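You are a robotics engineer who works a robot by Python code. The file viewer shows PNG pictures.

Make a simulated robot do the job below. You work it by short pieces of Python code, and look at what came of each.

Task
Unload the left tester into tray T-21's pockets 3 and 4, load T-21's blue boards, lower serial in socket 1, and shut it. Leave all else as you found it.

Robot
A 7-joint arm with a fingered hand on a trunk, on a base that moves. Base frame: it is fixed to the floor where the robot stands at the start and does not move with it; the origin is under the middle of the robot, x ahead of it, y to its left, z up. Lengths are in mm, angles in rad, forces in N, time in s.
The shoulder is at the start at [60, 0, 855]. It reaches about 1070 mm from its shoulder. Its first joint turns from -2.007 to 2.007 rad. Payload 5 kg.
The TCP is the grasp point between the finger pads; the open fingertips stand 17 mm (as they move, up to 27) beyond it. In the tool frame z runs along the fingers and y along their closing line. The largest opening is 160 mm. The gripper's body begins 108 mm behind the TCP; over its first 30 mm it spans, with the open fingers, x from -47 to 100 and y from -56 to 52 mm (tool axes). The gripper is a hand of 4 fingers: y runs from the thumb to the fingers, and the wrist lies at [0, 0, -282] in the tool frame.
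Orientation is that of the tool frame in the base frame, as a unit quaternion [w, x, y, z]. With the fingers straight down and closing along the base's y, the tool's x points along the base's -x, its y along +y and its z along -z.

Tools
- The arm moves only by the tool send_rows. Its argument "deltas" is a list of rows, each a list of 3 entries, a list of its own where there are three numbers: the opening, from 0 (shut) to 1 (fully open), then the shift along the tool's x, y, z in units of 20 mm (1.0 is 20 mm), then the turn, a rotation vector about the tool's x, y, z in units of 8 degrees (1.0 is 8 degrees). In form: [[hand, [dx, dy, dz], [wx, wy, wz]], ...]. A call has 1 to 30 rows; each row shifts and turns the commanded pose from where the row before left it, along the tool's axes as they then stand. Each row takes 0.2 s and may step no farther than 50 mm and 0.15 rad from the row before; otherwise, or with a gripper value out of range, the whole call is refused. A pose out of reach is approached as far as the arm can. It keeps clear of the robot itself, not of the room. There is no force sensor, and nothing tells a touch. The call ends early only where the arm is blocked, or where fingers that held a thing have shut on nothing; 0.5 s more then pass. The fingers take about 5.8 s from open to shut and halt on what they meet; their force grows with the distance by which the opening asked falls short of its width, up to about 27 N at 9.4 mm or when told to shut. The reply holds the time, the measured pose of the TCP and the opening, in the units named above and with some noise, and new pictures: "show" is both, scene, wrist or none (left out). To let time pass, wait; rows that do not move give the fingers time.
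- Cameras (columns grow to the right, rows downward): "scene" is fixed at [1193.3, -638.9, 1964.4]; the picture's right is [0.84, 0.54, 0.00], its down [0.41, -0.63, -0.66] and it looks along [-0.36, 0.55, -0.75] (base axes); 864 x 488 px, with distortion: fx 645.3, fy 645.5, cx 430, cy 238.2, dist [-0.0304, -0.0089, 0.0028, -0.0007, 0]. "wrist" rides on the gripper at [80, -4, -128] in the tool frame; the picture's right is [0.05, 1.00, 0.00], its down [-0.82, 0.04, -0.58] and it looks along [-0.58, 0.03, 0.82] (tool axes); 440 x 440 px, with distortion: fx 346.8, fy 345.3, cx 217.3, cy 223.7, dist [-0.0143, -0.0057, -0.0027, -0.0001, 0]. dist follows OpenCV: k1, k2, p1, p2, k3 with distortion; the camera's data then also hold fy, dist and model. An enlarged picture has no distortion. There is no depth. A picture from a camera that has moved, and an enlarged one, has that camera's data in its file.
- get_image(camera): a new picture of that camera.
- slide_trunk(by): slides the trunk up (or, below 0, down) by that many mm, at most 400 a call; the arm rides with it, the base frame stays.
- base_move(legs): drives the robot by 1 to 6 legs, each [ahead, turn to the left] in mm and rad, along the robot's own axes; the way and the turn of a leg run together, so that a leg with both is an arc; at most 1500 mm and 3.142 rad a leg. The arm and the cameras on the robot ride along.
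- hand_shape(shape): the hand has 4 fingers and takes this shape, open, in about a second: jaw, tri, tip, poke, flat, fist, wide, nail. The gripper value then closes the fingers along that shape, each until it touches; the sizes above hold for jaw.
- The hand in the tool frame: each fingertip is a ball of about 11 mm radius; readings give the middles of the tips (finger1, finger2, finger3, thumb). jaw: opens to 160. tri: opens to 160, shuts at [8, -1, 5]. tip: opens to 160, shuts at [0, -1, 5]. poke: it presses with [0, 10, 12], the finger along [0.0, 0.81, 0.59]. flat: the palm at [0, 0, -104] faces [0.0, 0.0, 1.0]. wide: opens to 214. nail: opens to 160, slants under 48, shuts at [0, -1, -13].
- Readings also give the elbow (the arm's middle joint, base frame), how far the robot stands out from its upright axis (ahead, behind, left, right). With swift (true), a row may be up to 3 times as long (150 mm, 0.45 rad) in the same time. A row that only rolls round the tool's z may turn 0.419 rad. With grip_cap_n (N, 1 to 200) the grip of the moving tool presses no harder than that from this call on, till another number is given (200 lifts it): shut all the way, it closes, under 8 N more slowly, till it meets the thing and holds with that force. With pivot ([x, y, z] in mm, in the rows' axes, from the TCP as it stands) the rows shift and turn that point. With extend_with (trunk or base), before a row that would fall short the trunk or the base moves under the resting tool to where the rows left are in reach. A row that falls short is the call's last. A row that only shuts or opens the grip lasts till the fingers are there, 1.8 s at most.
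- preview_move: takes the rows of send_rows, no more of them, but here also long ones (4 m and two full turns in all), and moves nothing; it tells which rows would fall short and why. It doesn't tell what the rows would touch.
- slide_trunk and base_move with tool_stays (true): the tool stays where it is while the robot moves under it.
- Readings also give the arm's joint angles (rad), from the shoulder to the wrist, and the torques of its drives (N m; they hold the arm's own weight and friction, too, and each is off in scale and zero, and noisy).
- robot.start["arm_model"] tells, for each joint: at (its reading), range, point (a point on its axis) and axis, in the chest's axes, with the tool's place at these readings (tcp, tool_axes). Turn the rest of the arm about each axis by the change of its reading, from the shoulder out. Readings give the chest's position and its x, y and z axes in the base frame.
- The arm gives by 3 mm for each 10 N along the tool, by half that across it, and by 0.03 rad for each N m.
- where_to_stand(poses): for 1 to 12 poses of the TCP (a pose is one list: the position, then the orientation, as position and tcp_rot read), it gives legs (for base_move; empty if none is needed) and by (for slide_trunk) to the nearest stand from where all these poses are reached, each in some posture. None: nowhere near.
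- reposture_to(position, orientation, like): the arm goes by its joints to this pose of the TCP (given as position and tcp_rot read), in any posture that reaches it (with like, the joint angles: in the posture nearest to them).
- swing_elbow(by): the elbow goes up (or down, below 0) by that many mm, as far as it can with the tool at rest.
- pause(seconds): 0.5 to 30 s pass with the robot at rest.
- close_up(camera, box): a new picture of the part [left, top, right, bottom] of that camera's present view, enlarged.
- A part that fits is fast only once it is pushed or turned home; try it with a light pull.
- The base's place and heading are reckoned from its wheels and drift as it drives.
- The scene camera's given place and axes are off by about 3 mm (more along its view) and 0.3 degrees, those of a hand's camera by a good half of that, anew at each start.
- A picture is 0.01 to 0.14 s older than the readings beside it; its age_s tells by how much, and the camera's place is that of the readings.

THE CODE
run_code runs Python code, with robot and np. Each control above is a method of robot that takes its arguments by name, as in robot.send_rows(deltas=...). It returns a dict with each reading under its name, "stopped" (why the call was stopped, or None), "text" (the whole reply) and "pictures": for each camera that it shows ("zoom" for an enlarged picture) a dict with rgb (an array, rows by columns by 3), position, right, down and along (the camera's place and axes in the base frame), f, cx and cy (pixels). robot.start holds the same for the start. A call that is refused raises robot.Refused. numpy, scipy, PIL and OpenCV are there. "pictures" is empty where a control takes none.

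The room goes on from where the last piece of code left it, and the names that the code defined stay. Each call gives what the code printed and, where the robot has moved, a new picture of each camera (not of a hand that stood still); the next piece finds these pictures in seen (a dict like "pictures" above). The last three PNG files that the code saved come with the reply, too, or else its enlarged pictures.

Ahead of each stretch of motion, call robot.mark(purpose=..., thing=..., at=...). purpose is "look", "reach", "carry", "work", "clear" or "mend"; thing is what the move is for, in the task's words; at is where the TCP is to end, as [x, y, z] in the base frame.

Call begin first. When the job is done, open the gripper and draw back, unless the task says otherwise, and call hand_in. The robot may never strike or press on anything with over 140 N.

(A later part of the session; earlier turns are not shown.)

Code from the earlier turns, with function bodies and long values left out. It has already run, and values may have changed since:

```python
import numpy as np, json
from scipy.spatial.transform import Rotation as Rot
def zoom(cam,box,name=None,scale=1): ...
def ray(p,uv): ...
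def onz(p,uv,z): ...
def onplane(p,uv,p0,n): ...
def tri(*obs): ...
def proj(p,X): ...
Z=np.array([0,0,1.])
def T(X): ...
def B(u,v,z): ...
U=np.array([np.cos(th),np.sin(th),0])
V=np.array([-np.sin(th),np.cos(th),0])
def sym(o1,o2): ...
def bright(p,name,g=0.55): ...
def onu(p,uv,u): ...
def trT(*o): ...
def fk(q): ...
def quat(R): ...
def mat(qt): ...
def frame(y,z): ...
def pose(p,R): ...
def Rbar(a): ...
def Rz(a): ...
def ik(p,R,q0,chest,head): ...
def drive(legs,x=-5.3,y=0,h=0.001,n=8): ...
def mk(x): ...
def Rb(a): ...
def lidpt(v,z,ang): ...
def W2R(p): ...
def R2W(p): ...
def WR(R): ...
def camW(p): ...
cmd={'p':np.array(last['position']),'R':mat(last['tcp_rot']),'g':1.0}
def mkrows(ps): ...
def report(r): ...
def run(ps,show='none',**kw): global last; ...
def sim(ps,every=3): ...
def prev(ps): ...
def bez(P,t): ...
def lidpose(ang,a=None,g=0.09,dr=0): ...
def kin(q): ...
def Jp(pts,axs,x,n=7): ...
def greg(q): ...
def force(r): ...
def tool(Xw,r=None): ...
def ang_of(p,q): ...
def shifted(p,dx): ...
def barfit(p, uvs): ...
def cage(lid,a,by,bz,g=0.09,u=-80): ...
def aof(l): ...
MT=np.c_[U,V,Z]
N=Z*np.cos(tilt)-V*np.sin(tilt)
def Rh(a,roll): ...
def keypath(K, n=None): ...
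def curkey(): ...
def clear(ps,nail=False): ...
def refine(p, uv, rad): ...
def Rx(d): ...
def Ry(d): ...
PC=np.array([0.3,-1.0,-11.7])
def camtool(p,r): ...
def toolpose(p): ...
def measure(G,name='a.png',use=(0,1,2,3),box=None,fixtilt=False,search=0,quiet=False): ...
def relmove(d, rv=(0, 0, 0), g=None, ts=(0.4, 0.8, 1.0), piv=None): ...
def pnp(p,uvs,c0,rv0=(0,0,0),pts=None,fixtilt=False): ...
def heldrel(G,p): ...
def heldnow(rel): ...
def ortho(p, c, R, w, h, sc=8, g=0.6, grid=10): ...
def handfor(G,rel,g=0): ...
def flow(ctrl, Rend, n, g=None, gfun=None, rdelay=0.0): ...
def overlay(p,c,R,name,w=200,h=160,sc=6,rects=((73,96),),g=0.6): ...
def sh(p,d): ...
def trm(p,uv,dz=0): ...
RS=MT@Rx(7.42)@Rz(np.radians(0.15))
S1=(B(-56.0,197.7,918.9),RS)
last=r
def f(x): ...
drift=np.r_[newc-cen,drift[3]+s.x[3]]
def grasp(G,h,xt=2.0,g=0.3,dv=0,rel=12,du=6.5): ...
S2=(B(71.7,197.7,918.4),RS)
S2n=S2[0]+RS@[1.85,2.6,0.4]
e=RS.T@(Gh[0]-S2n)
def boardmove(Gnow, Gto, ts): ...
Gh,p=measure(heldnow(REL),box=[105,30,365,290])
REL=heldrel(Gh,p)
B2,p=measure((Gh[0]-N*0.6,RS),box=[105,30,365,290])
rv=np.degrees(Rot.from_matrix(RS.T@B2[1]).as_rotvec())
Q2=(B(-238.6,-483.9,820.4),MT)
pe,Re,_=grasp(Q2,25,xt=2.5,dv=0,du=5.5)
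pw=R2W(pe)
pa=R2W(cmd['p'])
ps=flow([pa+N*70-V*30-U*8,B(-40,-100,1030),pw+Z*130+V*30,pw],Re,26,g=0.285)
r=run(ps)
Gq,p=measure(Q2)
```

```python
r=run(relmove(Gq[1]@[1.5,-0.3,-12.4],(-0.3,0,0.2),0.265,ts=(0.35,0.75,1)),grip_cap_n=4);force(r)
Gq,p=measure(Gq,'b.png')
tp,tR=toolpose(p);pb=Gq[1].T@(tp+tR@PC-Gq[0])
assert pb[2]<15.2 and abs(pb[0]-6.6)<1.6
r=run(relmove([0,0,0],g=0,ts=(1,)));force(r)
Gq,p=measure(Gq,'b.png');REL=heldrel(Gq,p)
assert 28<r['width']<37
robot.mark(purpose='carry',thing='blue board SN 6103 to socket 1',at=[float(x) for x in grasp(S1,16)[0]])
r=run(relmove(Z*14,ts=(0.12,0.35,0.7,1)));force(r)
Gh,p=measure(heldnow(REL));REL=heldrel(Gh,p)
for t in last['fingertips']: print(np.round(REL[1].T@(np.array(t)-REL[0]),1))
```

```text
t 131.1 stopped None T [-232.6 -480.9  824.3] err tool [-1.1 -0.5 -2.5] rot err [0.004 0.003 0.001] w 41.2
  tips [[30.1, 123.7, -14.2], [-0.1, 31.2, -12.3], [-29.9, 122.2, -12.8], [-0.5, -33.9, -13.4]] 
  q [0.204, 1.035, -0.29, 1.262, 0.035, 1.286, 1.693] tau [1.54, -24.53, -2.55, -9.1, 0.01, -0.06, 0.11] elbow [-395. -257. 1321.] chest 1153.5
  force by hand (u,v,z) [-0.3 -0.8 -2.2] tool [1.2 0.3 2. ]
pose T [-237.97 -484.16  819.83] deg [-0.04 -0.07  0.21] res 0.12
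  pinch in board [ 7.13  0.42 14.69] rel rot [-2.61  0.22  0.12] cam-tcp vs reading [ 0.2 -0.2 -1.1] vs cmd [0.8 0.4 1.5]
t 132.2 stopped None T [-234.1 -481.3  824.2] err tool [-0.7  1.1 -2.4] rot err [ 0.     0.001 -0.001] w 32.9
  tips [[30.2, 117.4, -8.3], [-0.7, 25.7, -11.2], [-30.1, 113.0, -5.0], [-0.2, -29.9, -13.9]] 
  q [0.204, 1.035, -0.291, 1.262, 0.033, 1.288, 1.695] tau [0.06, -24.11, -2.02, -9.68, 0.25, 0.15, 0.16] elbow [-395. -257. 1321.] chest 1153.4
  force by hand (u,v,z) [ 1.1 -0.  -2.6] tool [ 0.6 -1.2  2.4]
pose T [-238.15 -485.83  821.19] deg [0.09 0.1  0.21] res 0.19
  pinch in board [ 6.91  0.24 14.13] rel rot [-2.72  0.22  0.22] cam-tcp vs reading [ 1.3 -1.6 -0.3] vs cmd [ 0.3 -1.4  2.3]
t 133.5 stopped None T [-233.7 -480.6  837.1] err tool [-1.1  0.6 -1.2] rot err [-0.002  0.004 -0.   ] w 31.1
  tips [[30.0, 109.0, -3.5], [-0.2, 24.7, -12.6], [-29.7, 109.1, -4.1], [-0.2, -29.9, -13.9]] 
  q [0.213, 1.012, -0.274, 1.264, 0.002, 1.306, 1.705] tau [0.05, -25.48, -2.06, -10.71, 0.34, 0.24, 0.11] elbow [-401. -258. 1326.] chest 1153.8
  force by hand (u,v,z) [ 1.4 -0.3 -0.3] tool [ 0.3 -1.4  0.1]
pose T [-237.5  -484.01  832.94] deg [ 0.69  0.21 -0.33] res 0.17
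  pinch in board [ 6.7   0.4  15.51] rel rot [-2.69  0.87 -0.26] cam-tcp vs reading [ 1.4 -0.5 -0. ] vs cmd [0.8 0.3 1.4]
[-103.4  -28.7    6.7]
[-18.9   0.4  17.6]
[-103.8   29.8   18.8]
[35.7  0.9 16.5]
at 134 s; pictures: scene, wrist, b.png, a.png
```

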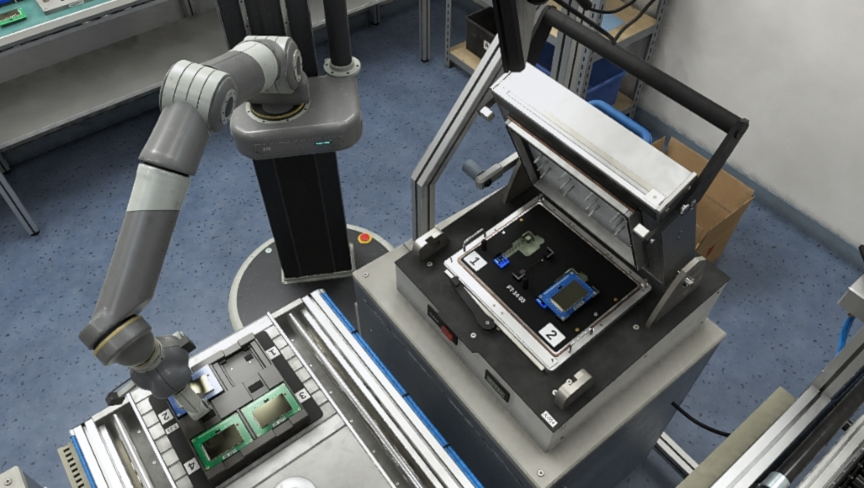

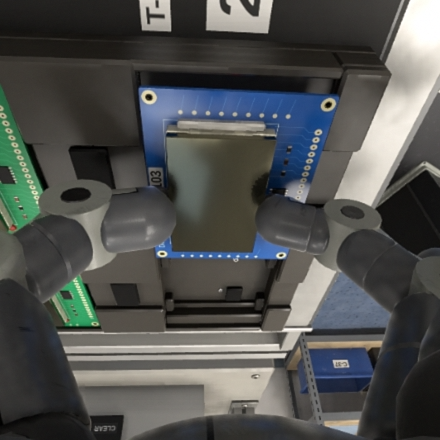

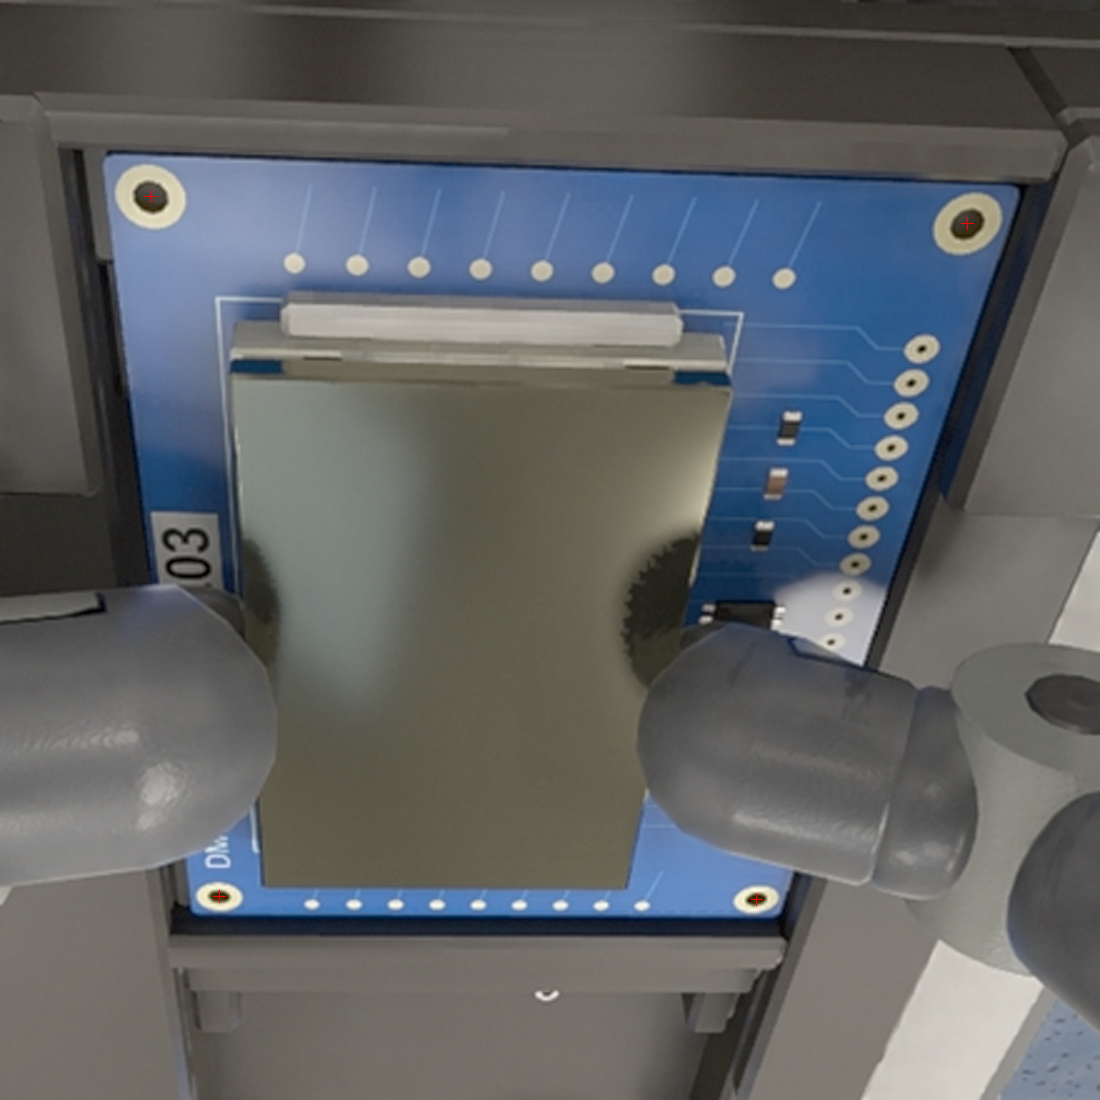

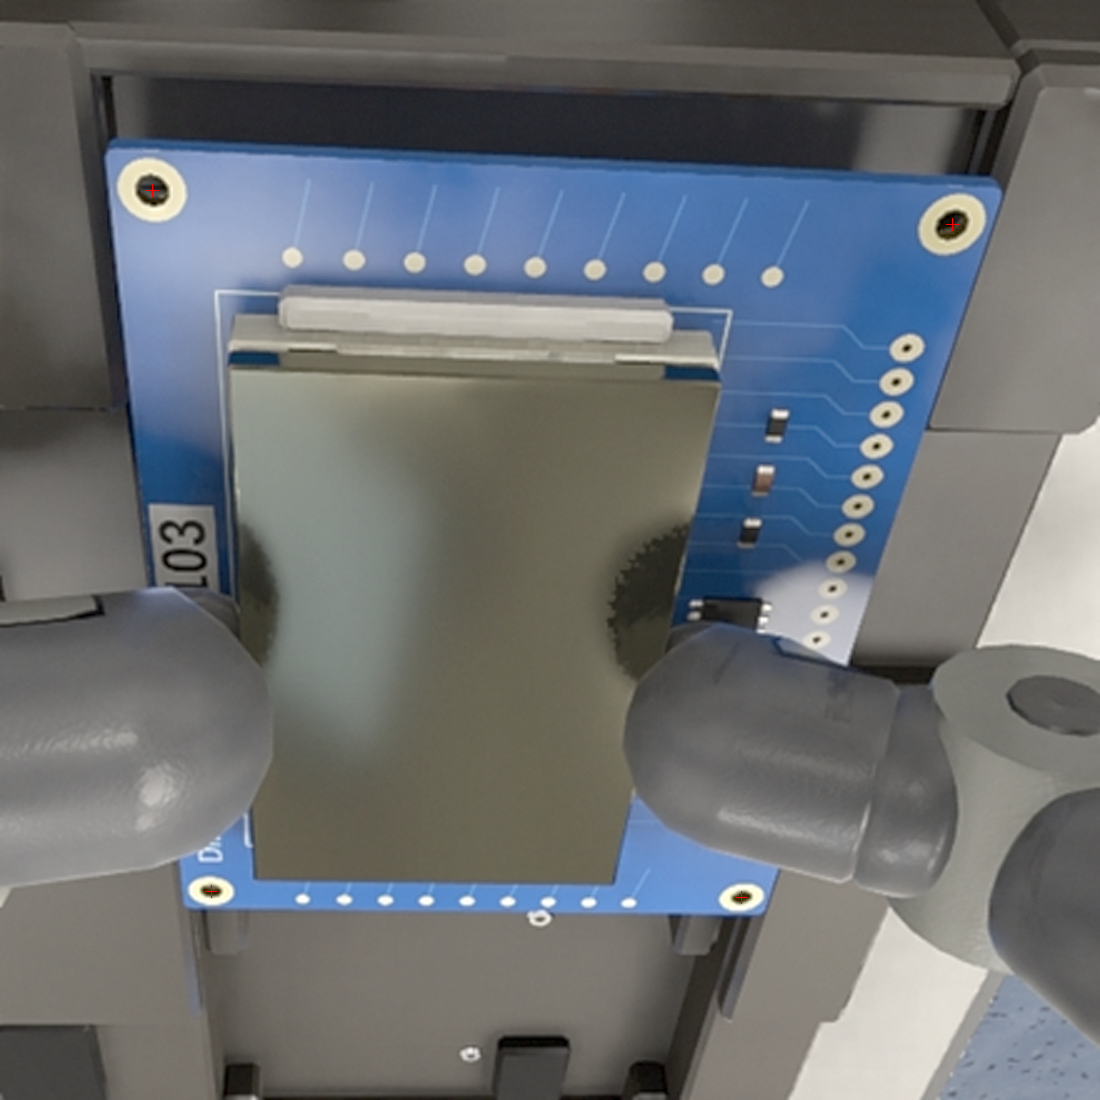

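```python
S1=(S2n-RS[:,0]*127.7+RS@[0.5,-0.7,-0.7],RS)
G=(S1[0]+N*15,RS@Ry(4.5));pe,Re,_=handfor(G,REL);pw=R2W(pe);pa=R2W(cmd['p'])
ps=flow([pa+Z*140+V*25,B(-100,-100,1030),pw+N*70-V*30,pw],Re,26)
clear(ps,True);sim(ps,5);prev(ps)
r=run(ps);force(r)
Gh,p=measure(heldnow(REL),box=[105,30,365,290]);REL=heldrel(Gh,p);bright(p,'a.png',0.5)
overlay(p,S1[0]+N*3.2,RS,'c.png',w=140,h=130,sc=8,rects=((76.6,99.8),),g=0.5)
```

```text
[(659, 3), (656, 3), (649, 3), (639, 3), (622, 3), (601, 3), (573, 3), (541, 3), (503, 3), (466, 3), (427, 3), (389, 3), (350, 3), (311, 3), (271, 7), (232, 7), (192, 3), (152, 3), (115, 3), (83, 3), (56, 3), (34, 3), (18, 3), (8, 3), (4, 3), (3, 3)]
0 tcp [-233. -481.  839.] wrist [-217. -535. 1116.] elbow [-402. -257. 1327.] [ 0.22  1.01 -0.26  1.26 -0.02  1.31  1.71] 0.0
5 tcp [-217. -425.  910.] wrist [-199. -483. 1185.] elbow [-418. -222. 1385.] [ 0.18  0.83 -0.19  1.38 -0.11  1.36  1.8 ] 0.0
10 tcp [-160. -244.  977.] wrist [-136. -309. 1250.] elbow [-430. -134. 1447.] [-0.05  0.61 -0.1   1.58 -0.13  1.36  2.1 ] 0.0
15 tcp [-100.  -37.  997.] wrist [ -71. -110. 1267.] elbow [-416.  -60. 1454.] [-0.34  0.59 -0.    1.58 -0.08  1.35  2.46] 0.0
20 tcp [-56. 144. 974.] wrist [ -24.   64. 1241.] elbow [-375.    9. 1415.] [-0.59  0.73  0.04  1.39 -0.03  1.32  2.73] 0.0
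25 tcp [-48. 200. 937.] wrist [ -14.  117. 1203.] elbow [-355.   36. 1386.] [-0.67  0.83  0.04  1.33  0.01  1.26  2.8 ] 0.0
every row is in reach
fingertips at the last pose, as now bent (base frame): [[786.0, 199.0, 945.0], [875.0, 198.0, 953.0], [805.0, 252.0, 965.0], [927.0, 181.0, 949.0]]
n 26 max step 43.36784548128874 0.007710173629735979
t 139.2 stopped None T [-46.4 201.2 938.3] err tool [-1.7 -1.7 -0.8] rot err [ 0.001  0.    -0.001] w 30.0
  tips [[30.0, 109.0, -3.5], [0.1, 25.0, -10.7], [-30.6, 109.9, -3.5], [-0.1, -29.8, -12.9]] 
  q [-0.773, 0.831, -0.122, 1.323, 0.122, 1.3, 2.717] tau [0.57, -25.32, -0.13, -11.12, 0.85, 0.22, 0.1] elbow [-361.   60. 1388.] chest 1154.0
  force by hand (u,v,z) [0.6 0.7 0.3] tool [-0.8 -0.6 -0.2]
pose T [-51.7  196.28 932.48] deg [7.37 6.26 1.14] res 0.12
  pinch in board [ 6.22  0.27 16.3 ] rel rot [-0.8   0.91 -0.28] cam-tcp vs reading [ 0.2 -2.6 -1.2] vs cmd [ 2.  -1.2 -0.1]
at 139 s; pictures: scene, wrist, a.png, c.png
```

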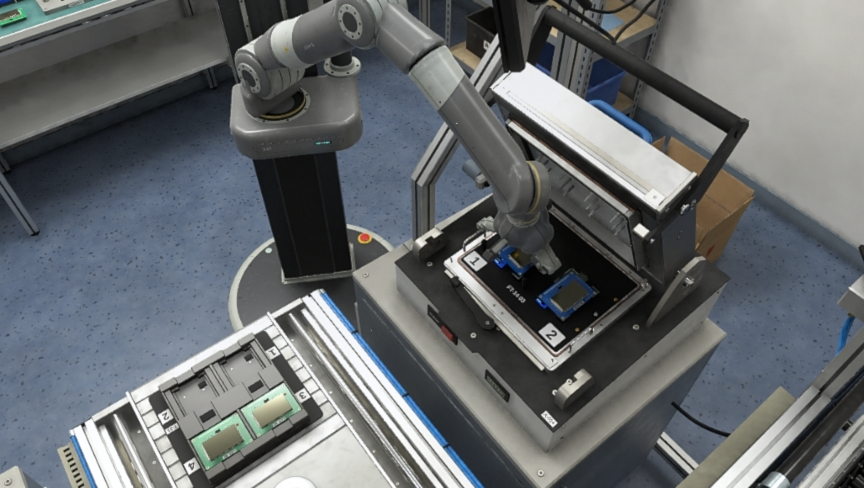

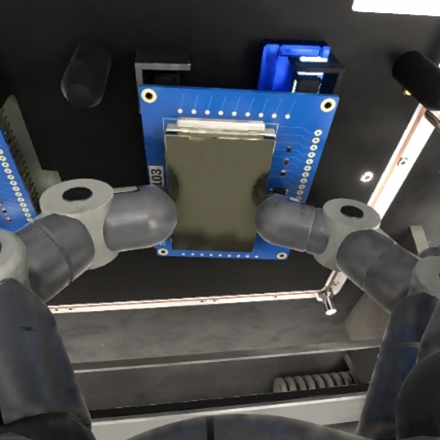

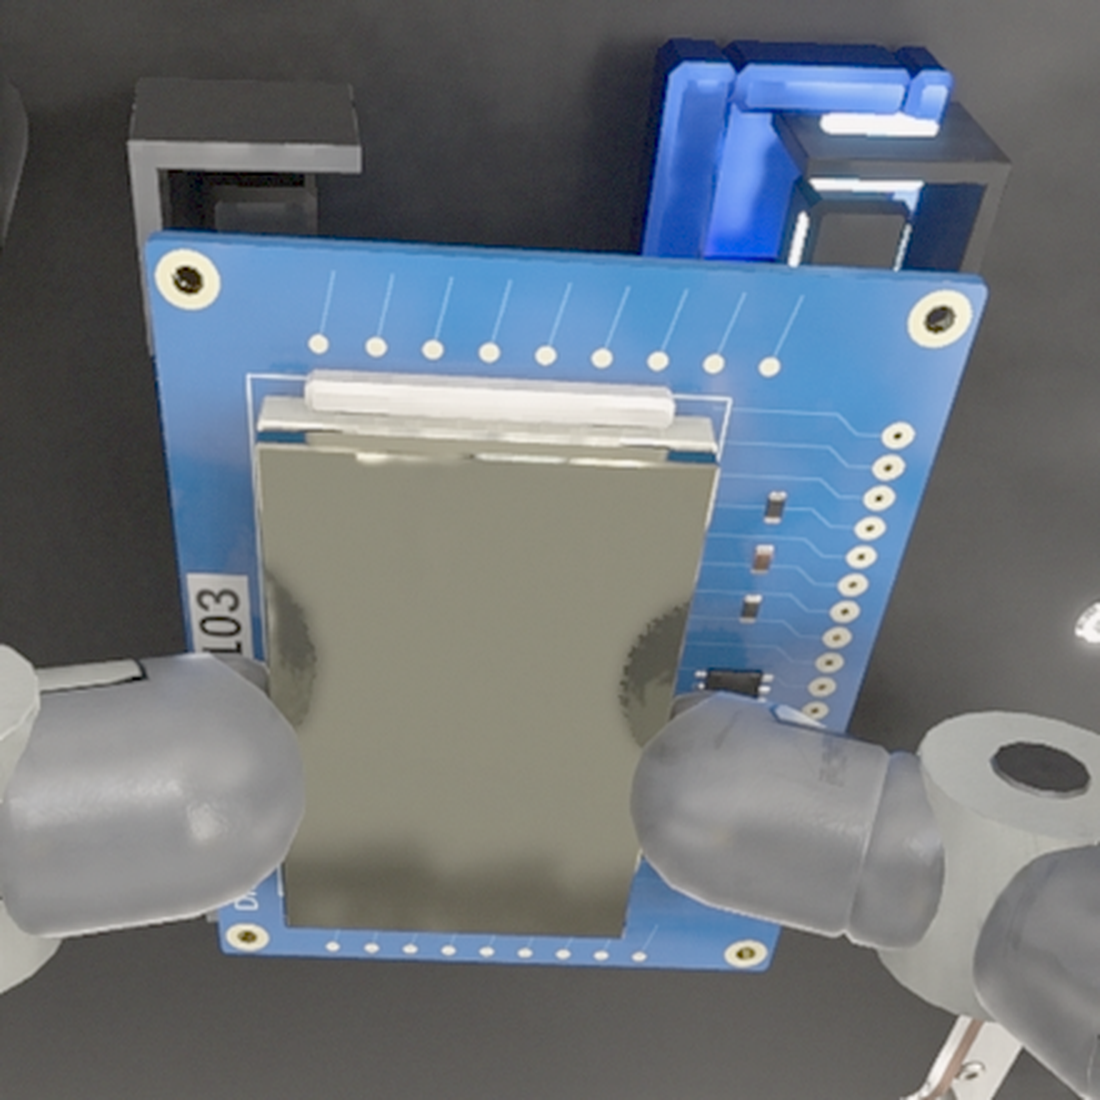

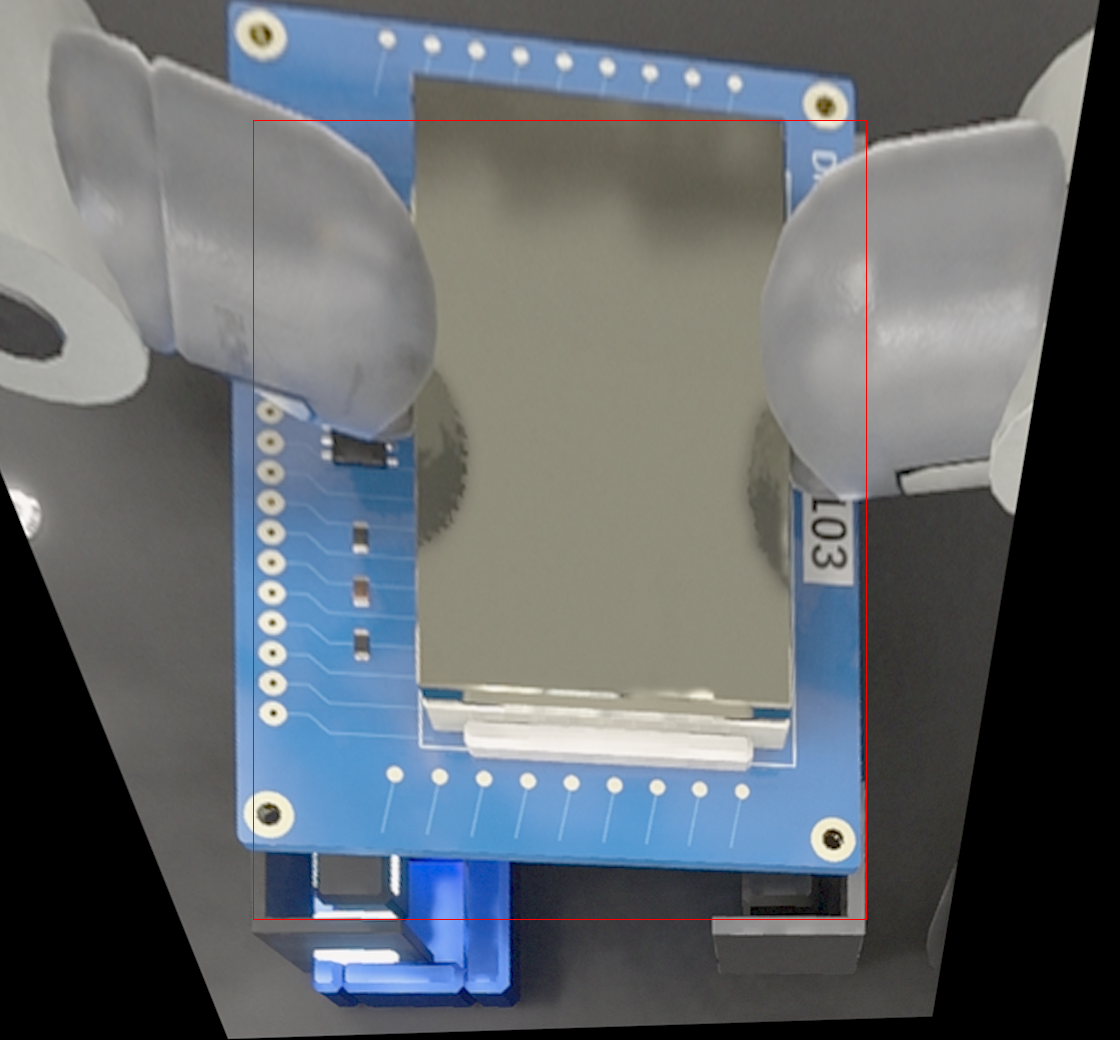

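```python
S1n=S1[0]+RS@[-0.2,-1.75,0];RS1=RS@Rz(np.radians(-0.15))
print(RS.T@(Gh[0]-S1n),np.degrees(Rot.from_matrix(RS1.T@Gh[1]).as_rotvec()))
r=run(boardmove(Gh,(S1n+N*9.8+U*0.2,RS1@Ry(6.2)),(0.4,0.8,1)),grip_cap_n=2.5);force(r)
Gh,p=measure(heldnow(REL),box=[105,30,365,290]);REL=heldrel(Gh,p);bright(p,'a.png',0.5)
overlay(p,Gh[0]-N*6.6,RS1,'c.png',w=140,h=130,sc=8,rects=((76.6,99.8),),g=0.5)
print(np.degrees(Rot.from_matrix(RS1.T@Gh[1]).as_rotvec()))
print([np.round(RS.T@(Gh[1]@REL[1].T@(np.array(t)-REL[0]))+[0,0,3.8],1) for t in last['fingertips'][::2]])
```

```text
[ 2.153  0.583 14.445] [-0.04   6.318  0.732]
t 140.2 stopped None T [-49.7 200.4 932.8] err tool [-0.7 -0.4 -0.1] rot err [0.001 0.002 0.003] w 29.9
  tips [[29.0, 110.7, -5.1], [0.1, 25.0, -10.7], [-29.7, 111.7, -5.2], [0.1, -28.4, -13.0]] 
  q [-0.775, 0.831, -0.126, 1.34, 0.138, 1.279, 2.733] tau [0.7, -24.63, -0.92, -11.56, 0.76, 0.37, 0.06] elbow [-359.   61. 1386.] chest 1154.0
  force by hand (u,v,z) [0.8 0.3 0.4] tool [-0.4 -0.7 -0.4]
pose T [-52.27 196.77 927.46] deg [7.32 5.71 0.06] res 0.16
  pinch in board [ 6.62  0.26 16.42] rel rot [-1.35  0.91 -0.28] cam-tcp vs reading [ 3.2 -1.4 -0.6] vs cmd [ 3.7 -0.8 -0.3]
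[-0.091  5.699 -0.314]
[array([-104.1,  -26.8,   21.1]), array([-103.8,   30.8,   32.5])]
at 140 s; pictures: scene, wrist, a.png, c.png
```

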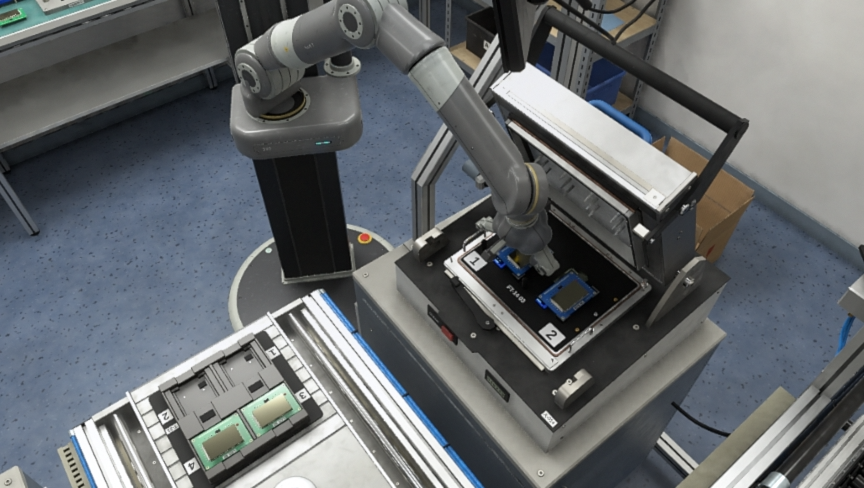

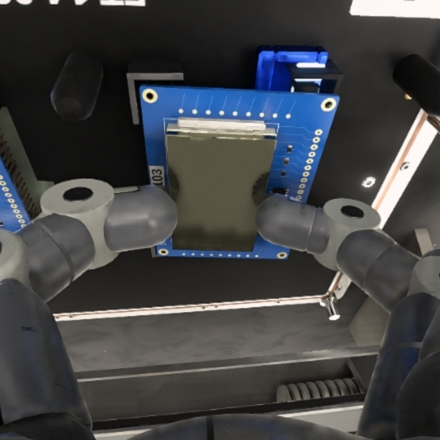

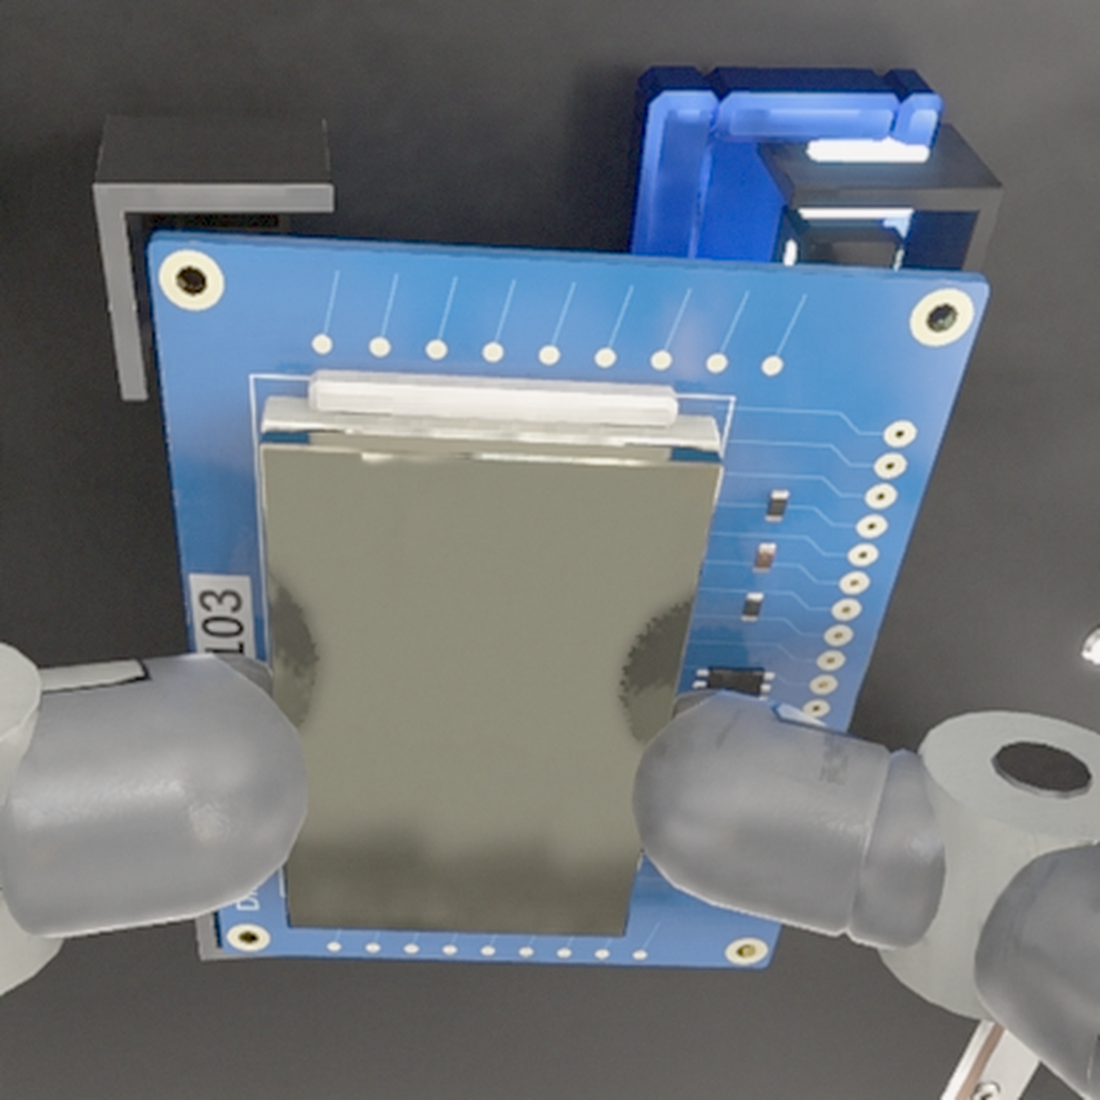

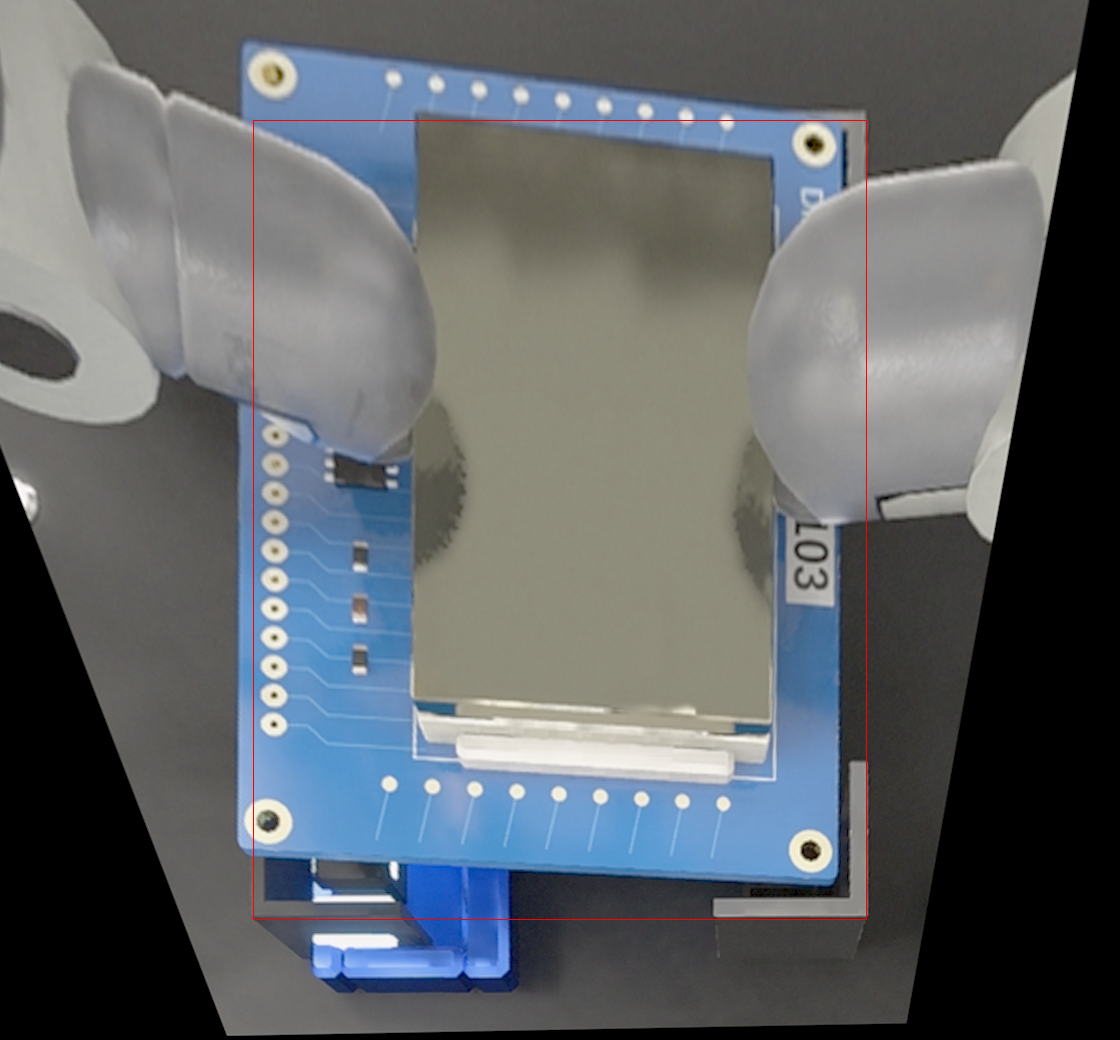

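```python
r=run(boardmove(Gh,(Gh[0]+RS@[0.4,0.3,-5.7],RS1@Rz(np.radians(0.05))@Ry(5.7)),(0.4,0.8,1)),grip_cap_n=2);force(r)
Gh,p=measure(heldnow(REL),box=[105,30,365,290]);REL=heldrel(Gh,p);bright(p,'a.png',0.5)
overlay(p,Gh[0]-N*0.1,RS1,'c.png',w=140,h=130,sc=8,rects=((76.6,99.8),),g=0.5)
print(np.degrees(Rot.from_matrix(RS1.T@Gh[1]).as_rotvec()))
print([np.round(RS.T@(Gh[1]@REL[1].T@(np.array(t)-REL[0]))+[0,0,3.3],1) for t in last['fingertips'][::2]])
```

```text
t 141.0 stopped None T [-49.7 201.  927.4] err tool [-0.3  0.  -0.4] rot err [0.    0.005 0.001] w 29.7
  tips [[29.6, 115.2, -6.8], [0.1, 25.0, -10.7], [-30.6, 113.8, -6.4], [0.1, -28.4, -13.0]] 
  q [-0.775, 0.84, -0.122, 1.337, 0.136, 1.276, 2.726] tau [0.63, -24.91, -0.18, -11.83, 0.85, 0.23, 0.08] elbow [-358.   62. 1385.] chest 1154.0
  force by hand (u,v,z) [1.4 1.  0.3] tool [-1.1 -1.4 -0.1]
pose T [-54.58 199.19 921.32] deg [7.31 5.64 0.5 ] res 0.12
  pinch in board [ 6.69  0.21 16.5 ] rel rot [-1.51  0.91 -0.27] cam-tcp vs reading [ 1.   0.4 -1.3] vs cmd [ 1.   0.6 -0.8]
[-0.105  5.656  0.135]
[array([-108. ,  -28.7,   23. ]), array([-105.8,   30.5,   33.9])]
at 141 s; pictures: scene, wrist, a.png, c.png
```

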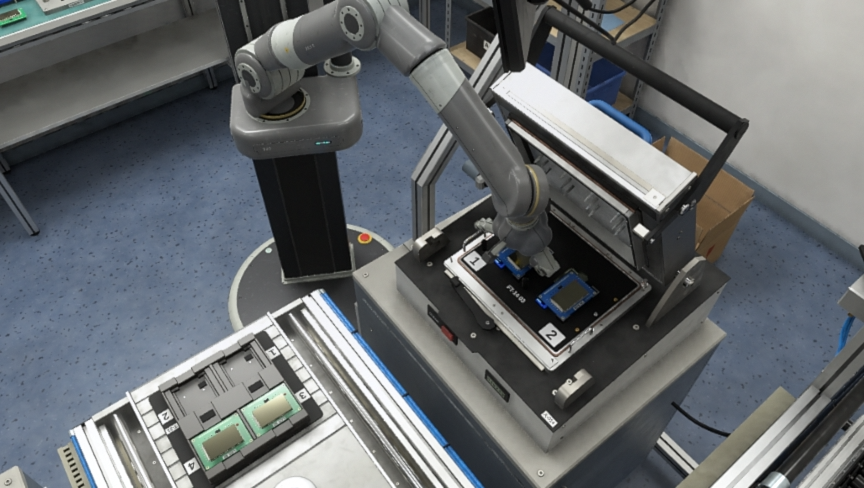

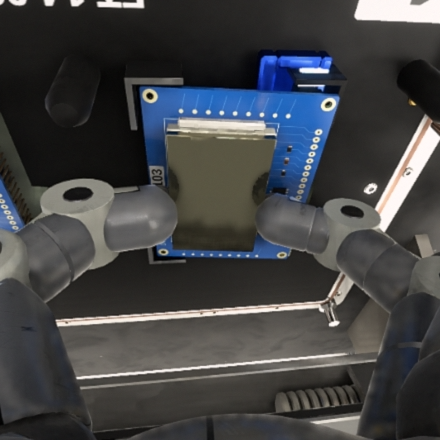

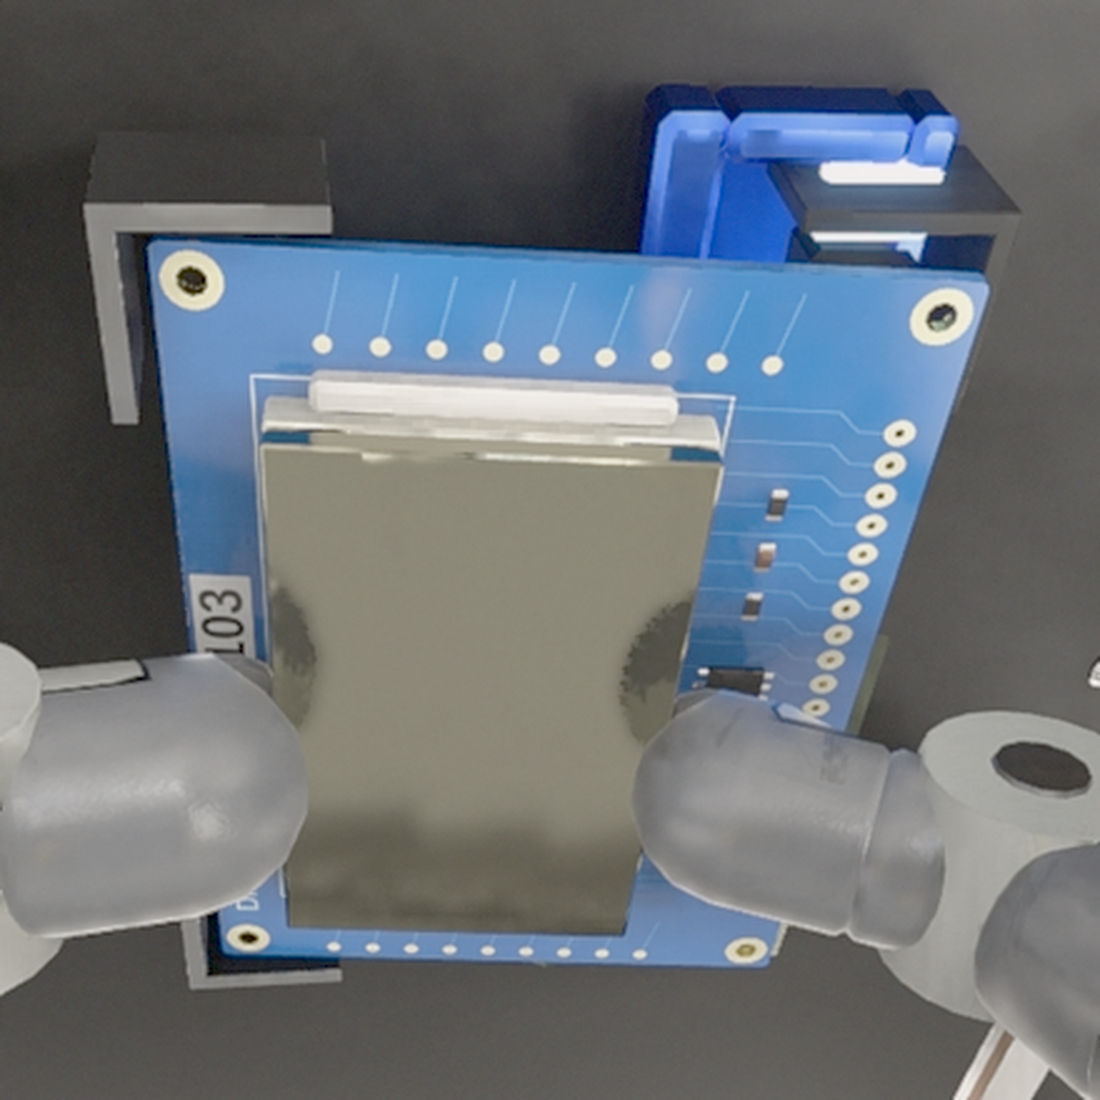

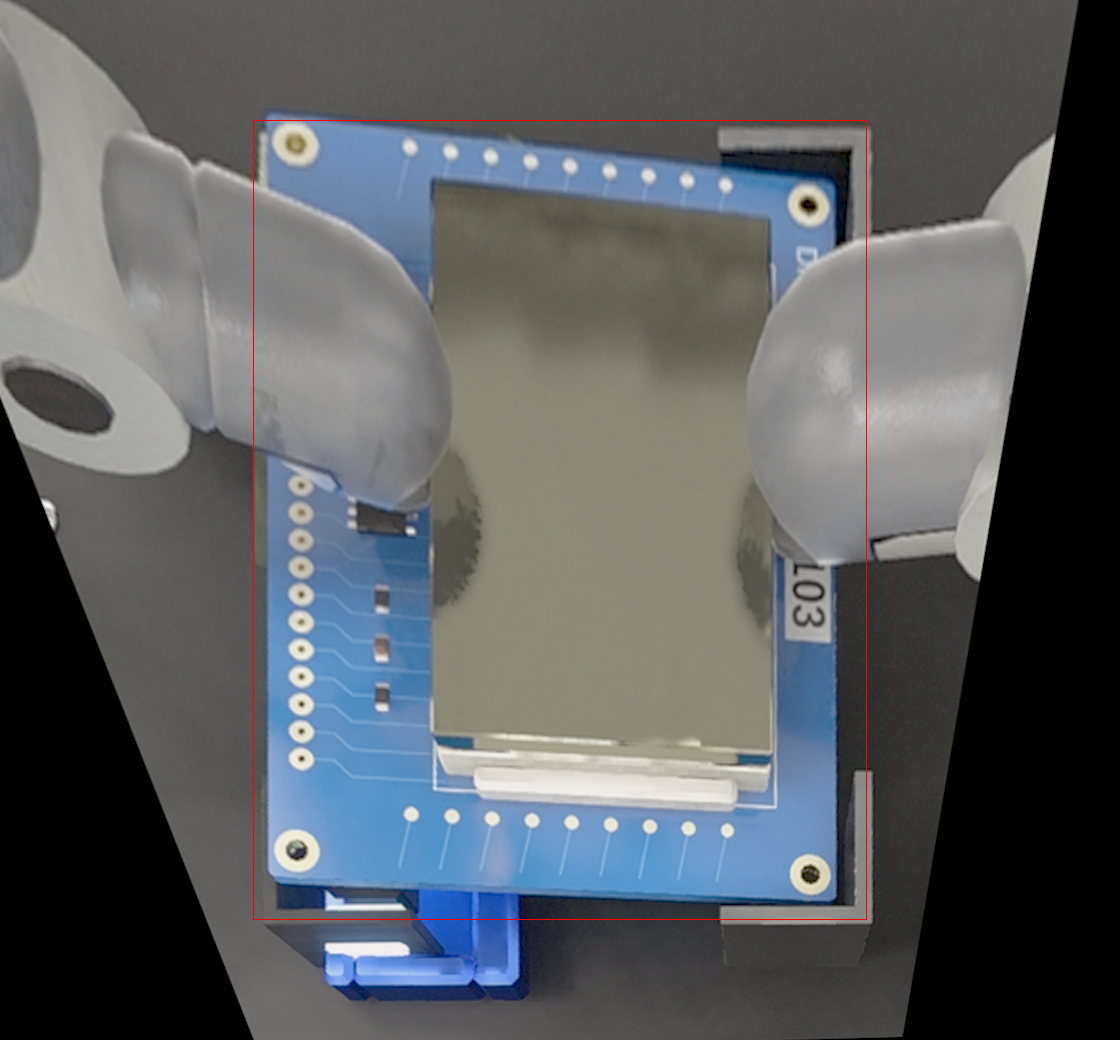

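```python
r=run(boardmove(Gh,(Gh[0]+RS@[0.8,-0.15,-1.3],RS1@Rz(np.radians(0.1))@Ry(4.2)),(0.35,1)),grip_cap_n=1.8);force(r)
Gh,p=measure(heldnow(REL),box=[105,30,365,290]);REL=heldrel(Gh,p);bright(p,'a.png',0.5)
overlay(p,Gh[0]+N*0.7,RS1,'c.png',w=140,h=130,sc=8,rects=((76.6,99.8),),g=0.5)
print(np.degrees(Rot.from_matrix(RS1.T@Gh[1]).as_rotvec()))
print([np.round(RS.T@(Gh[1]@REL[1].T@(np.array(t)-REL[0]))+[0,0,2.5],1) for t in last['fingertips'][::2]])
```

```text
t 141.7 stopped None T [-47.8 200.9 927. ] err tool [-0.6 -1.2 -1.3] rot err [-0.005  0.005 -0.002] w 30.1
  tips [[30.3, 118.3, -9.6], [0.2, 25.3, -11.0], [-30.3, 115.6, -6.9], [0.1, -28.4, -13.0]] 
  q [-0.777, 0.827, -0.12, 1.363, 0.155, 1.234, 2.726] tau [-0.16, -25.25, -0.37, -10.84, 0.83, 0.24, 0.11] elbow [-362.   63. 1387.] chest 1154.0
  force by hand (u,v,z) [0.3 1.  0.4] tool [-1.  -0.3 -0.1]
pose T [-53.96 197.84 921.07] deg [7.46 3.9  0.45] res 0.17
  pinch in board [ 6.95  0.22 16.38] rel rot [-1.94  0.9  -0.24] cam-tcp vs reading [-0.3 -0.9 -1. ] vs cmd [ 1.  -0.8  0.2]
[0.041 3.922 0.193]
[array([-111.1,  -30.2,   22.5]), array([-108.2,   29.8,   31.3])]
at 142 s; pictures: scene, wrist, a.png, c.png
```

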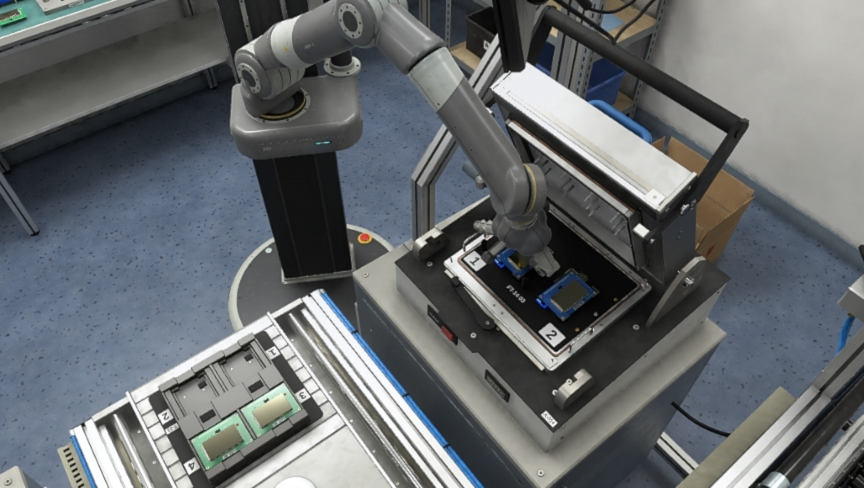

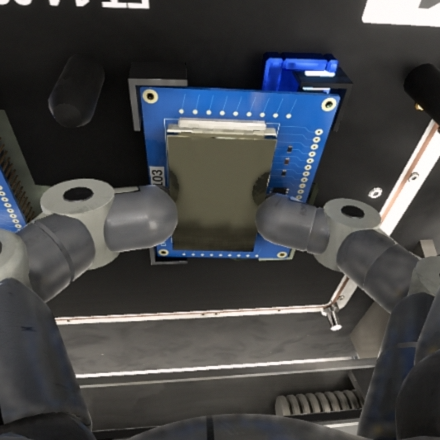

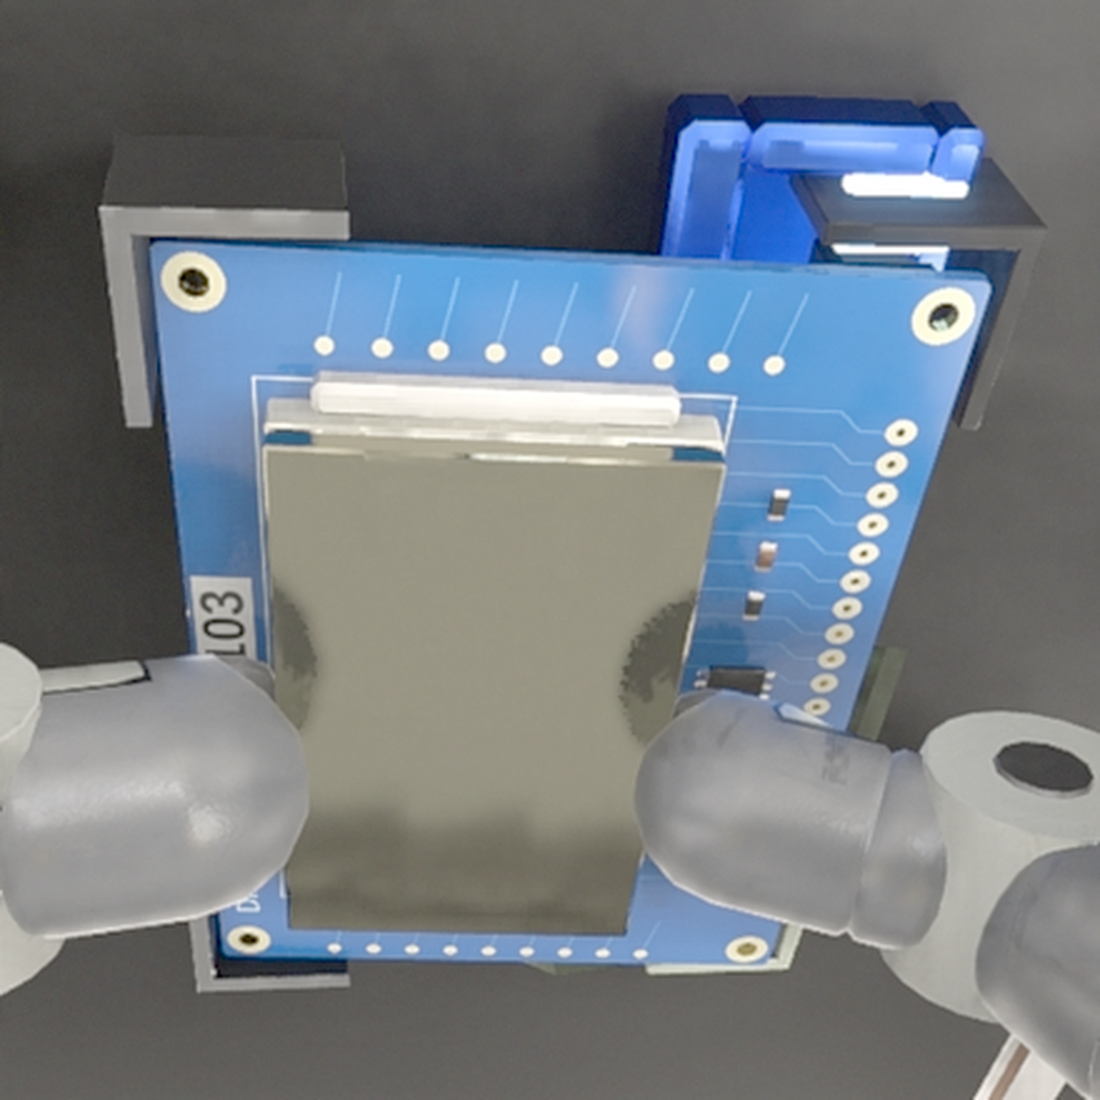

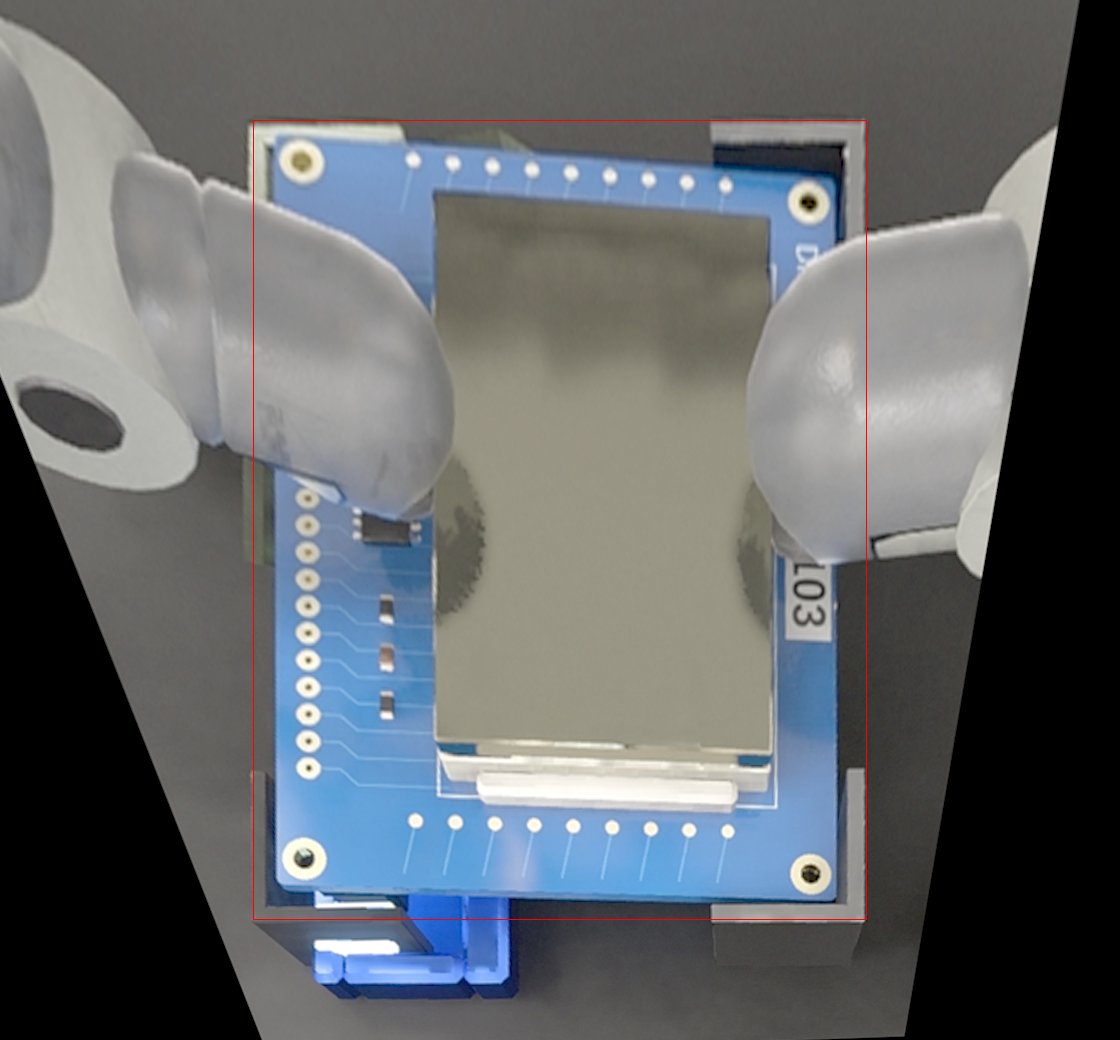

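```python
r=run(boardmove(Gh,(Gh[0]+RS@[-0.1,0,-1.1],RS1@Rz(np.radians(0.1))@Ry(2.2)),(1,)));force(r)
Gh,p=measure(heldnow(REL),box=[105,30,365,290])
robot.mark(purpose='clear',thing='blue board SN 6103 in socket 1',at=[float(x) for x in cmd['p']+[0,0,40]])
r=run(relmove([0,0,0],g=0.285,ts=(1,)));force(r)
B1,p=measure((Gh[0]-N*1.3,RS),box=[105,30,365,290])
overlay(p,B1[0]+N*3.2,RS1,'c.png',w=140,h=130,sc=8,rects=((76.6,99.8),),g=0.5)
print(np.degrees(Rot.from_matrix(RS.T@B1[1]).as_rotvec()))
```

```text
t 142.1 stopped None T [-49.6 201.7 926.7] err tool [-1.3  0.4 -1.5] rot err [-0.001  0.006  0.001] w 30.2
  tips [[29.9, 119.8, -9.4], [0.2, 25.3, -11.0], [-30.3, 115.6, -6.9], [0.1, -28.4, -13.0]] 
  q [-0.784, 0.803, -0.122, 1.408, 0.183, 1.169, 2.738] tau [0.0, -23.99, -0.53, -11.59, 0.8, 0.19, 0.13] elbow [-367.   66. 1392.] chest 1154.7
  force by hand (u,v,z) [ 1.4  1.3 -0.4] tool [-1.1 -1.5  0.6]
pose T [-55.37 198.77 921.92] deg [ 7.26  1.68 -0.04] res 0.15
  pinch in board [ 7.14  0.25 16.28] rel rot [-2.26  0.71 -0.21] cam-tcp vs reading [ 0.1 -0.7  0.2] vs cmd [-0.2  0.1  2.1]
t 143.6 stopped None T [-50.  200.3 926. ] err tool [ 0.2  0.8 -1.3] rot err [ 0.001  0.003 -0.001] w 47.9
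  tips [[29.6, 120.6, -10.6], [0.4, 32.9, -11.3], [-29.7, 124.9, -13.9], [-0.2, -36.4, -13.4]] 
  q [-0.78, 0.803, -0.119, 1.41, 0.19, 1.164, 2.733] tau [0.06, -24.64, -0.41, -10.82, 0.76, 0.26, 0.11] elbow [-365.   60. 1398.] chest 1154.1
  force by hand (u,v,z) [0.3 0.7 0.3] tool [-0.8 -0.2 -0.1]
pose T [-54.87 199.02 919.19] deg [ 7.43  0.04 -0.3 ] res 0.22
  pinch in board [ 8.37  0.39 17.25] rel rot [-3.9   0.65 -0.08] cam-tcp vs reading [ 1.7  0.9 -0.6] vs cmd [1.  0.3 0.6]
[ 0.009  0.023 -0.448]
at 144 s; pictures: scene, wrist, a.png, c.png
```

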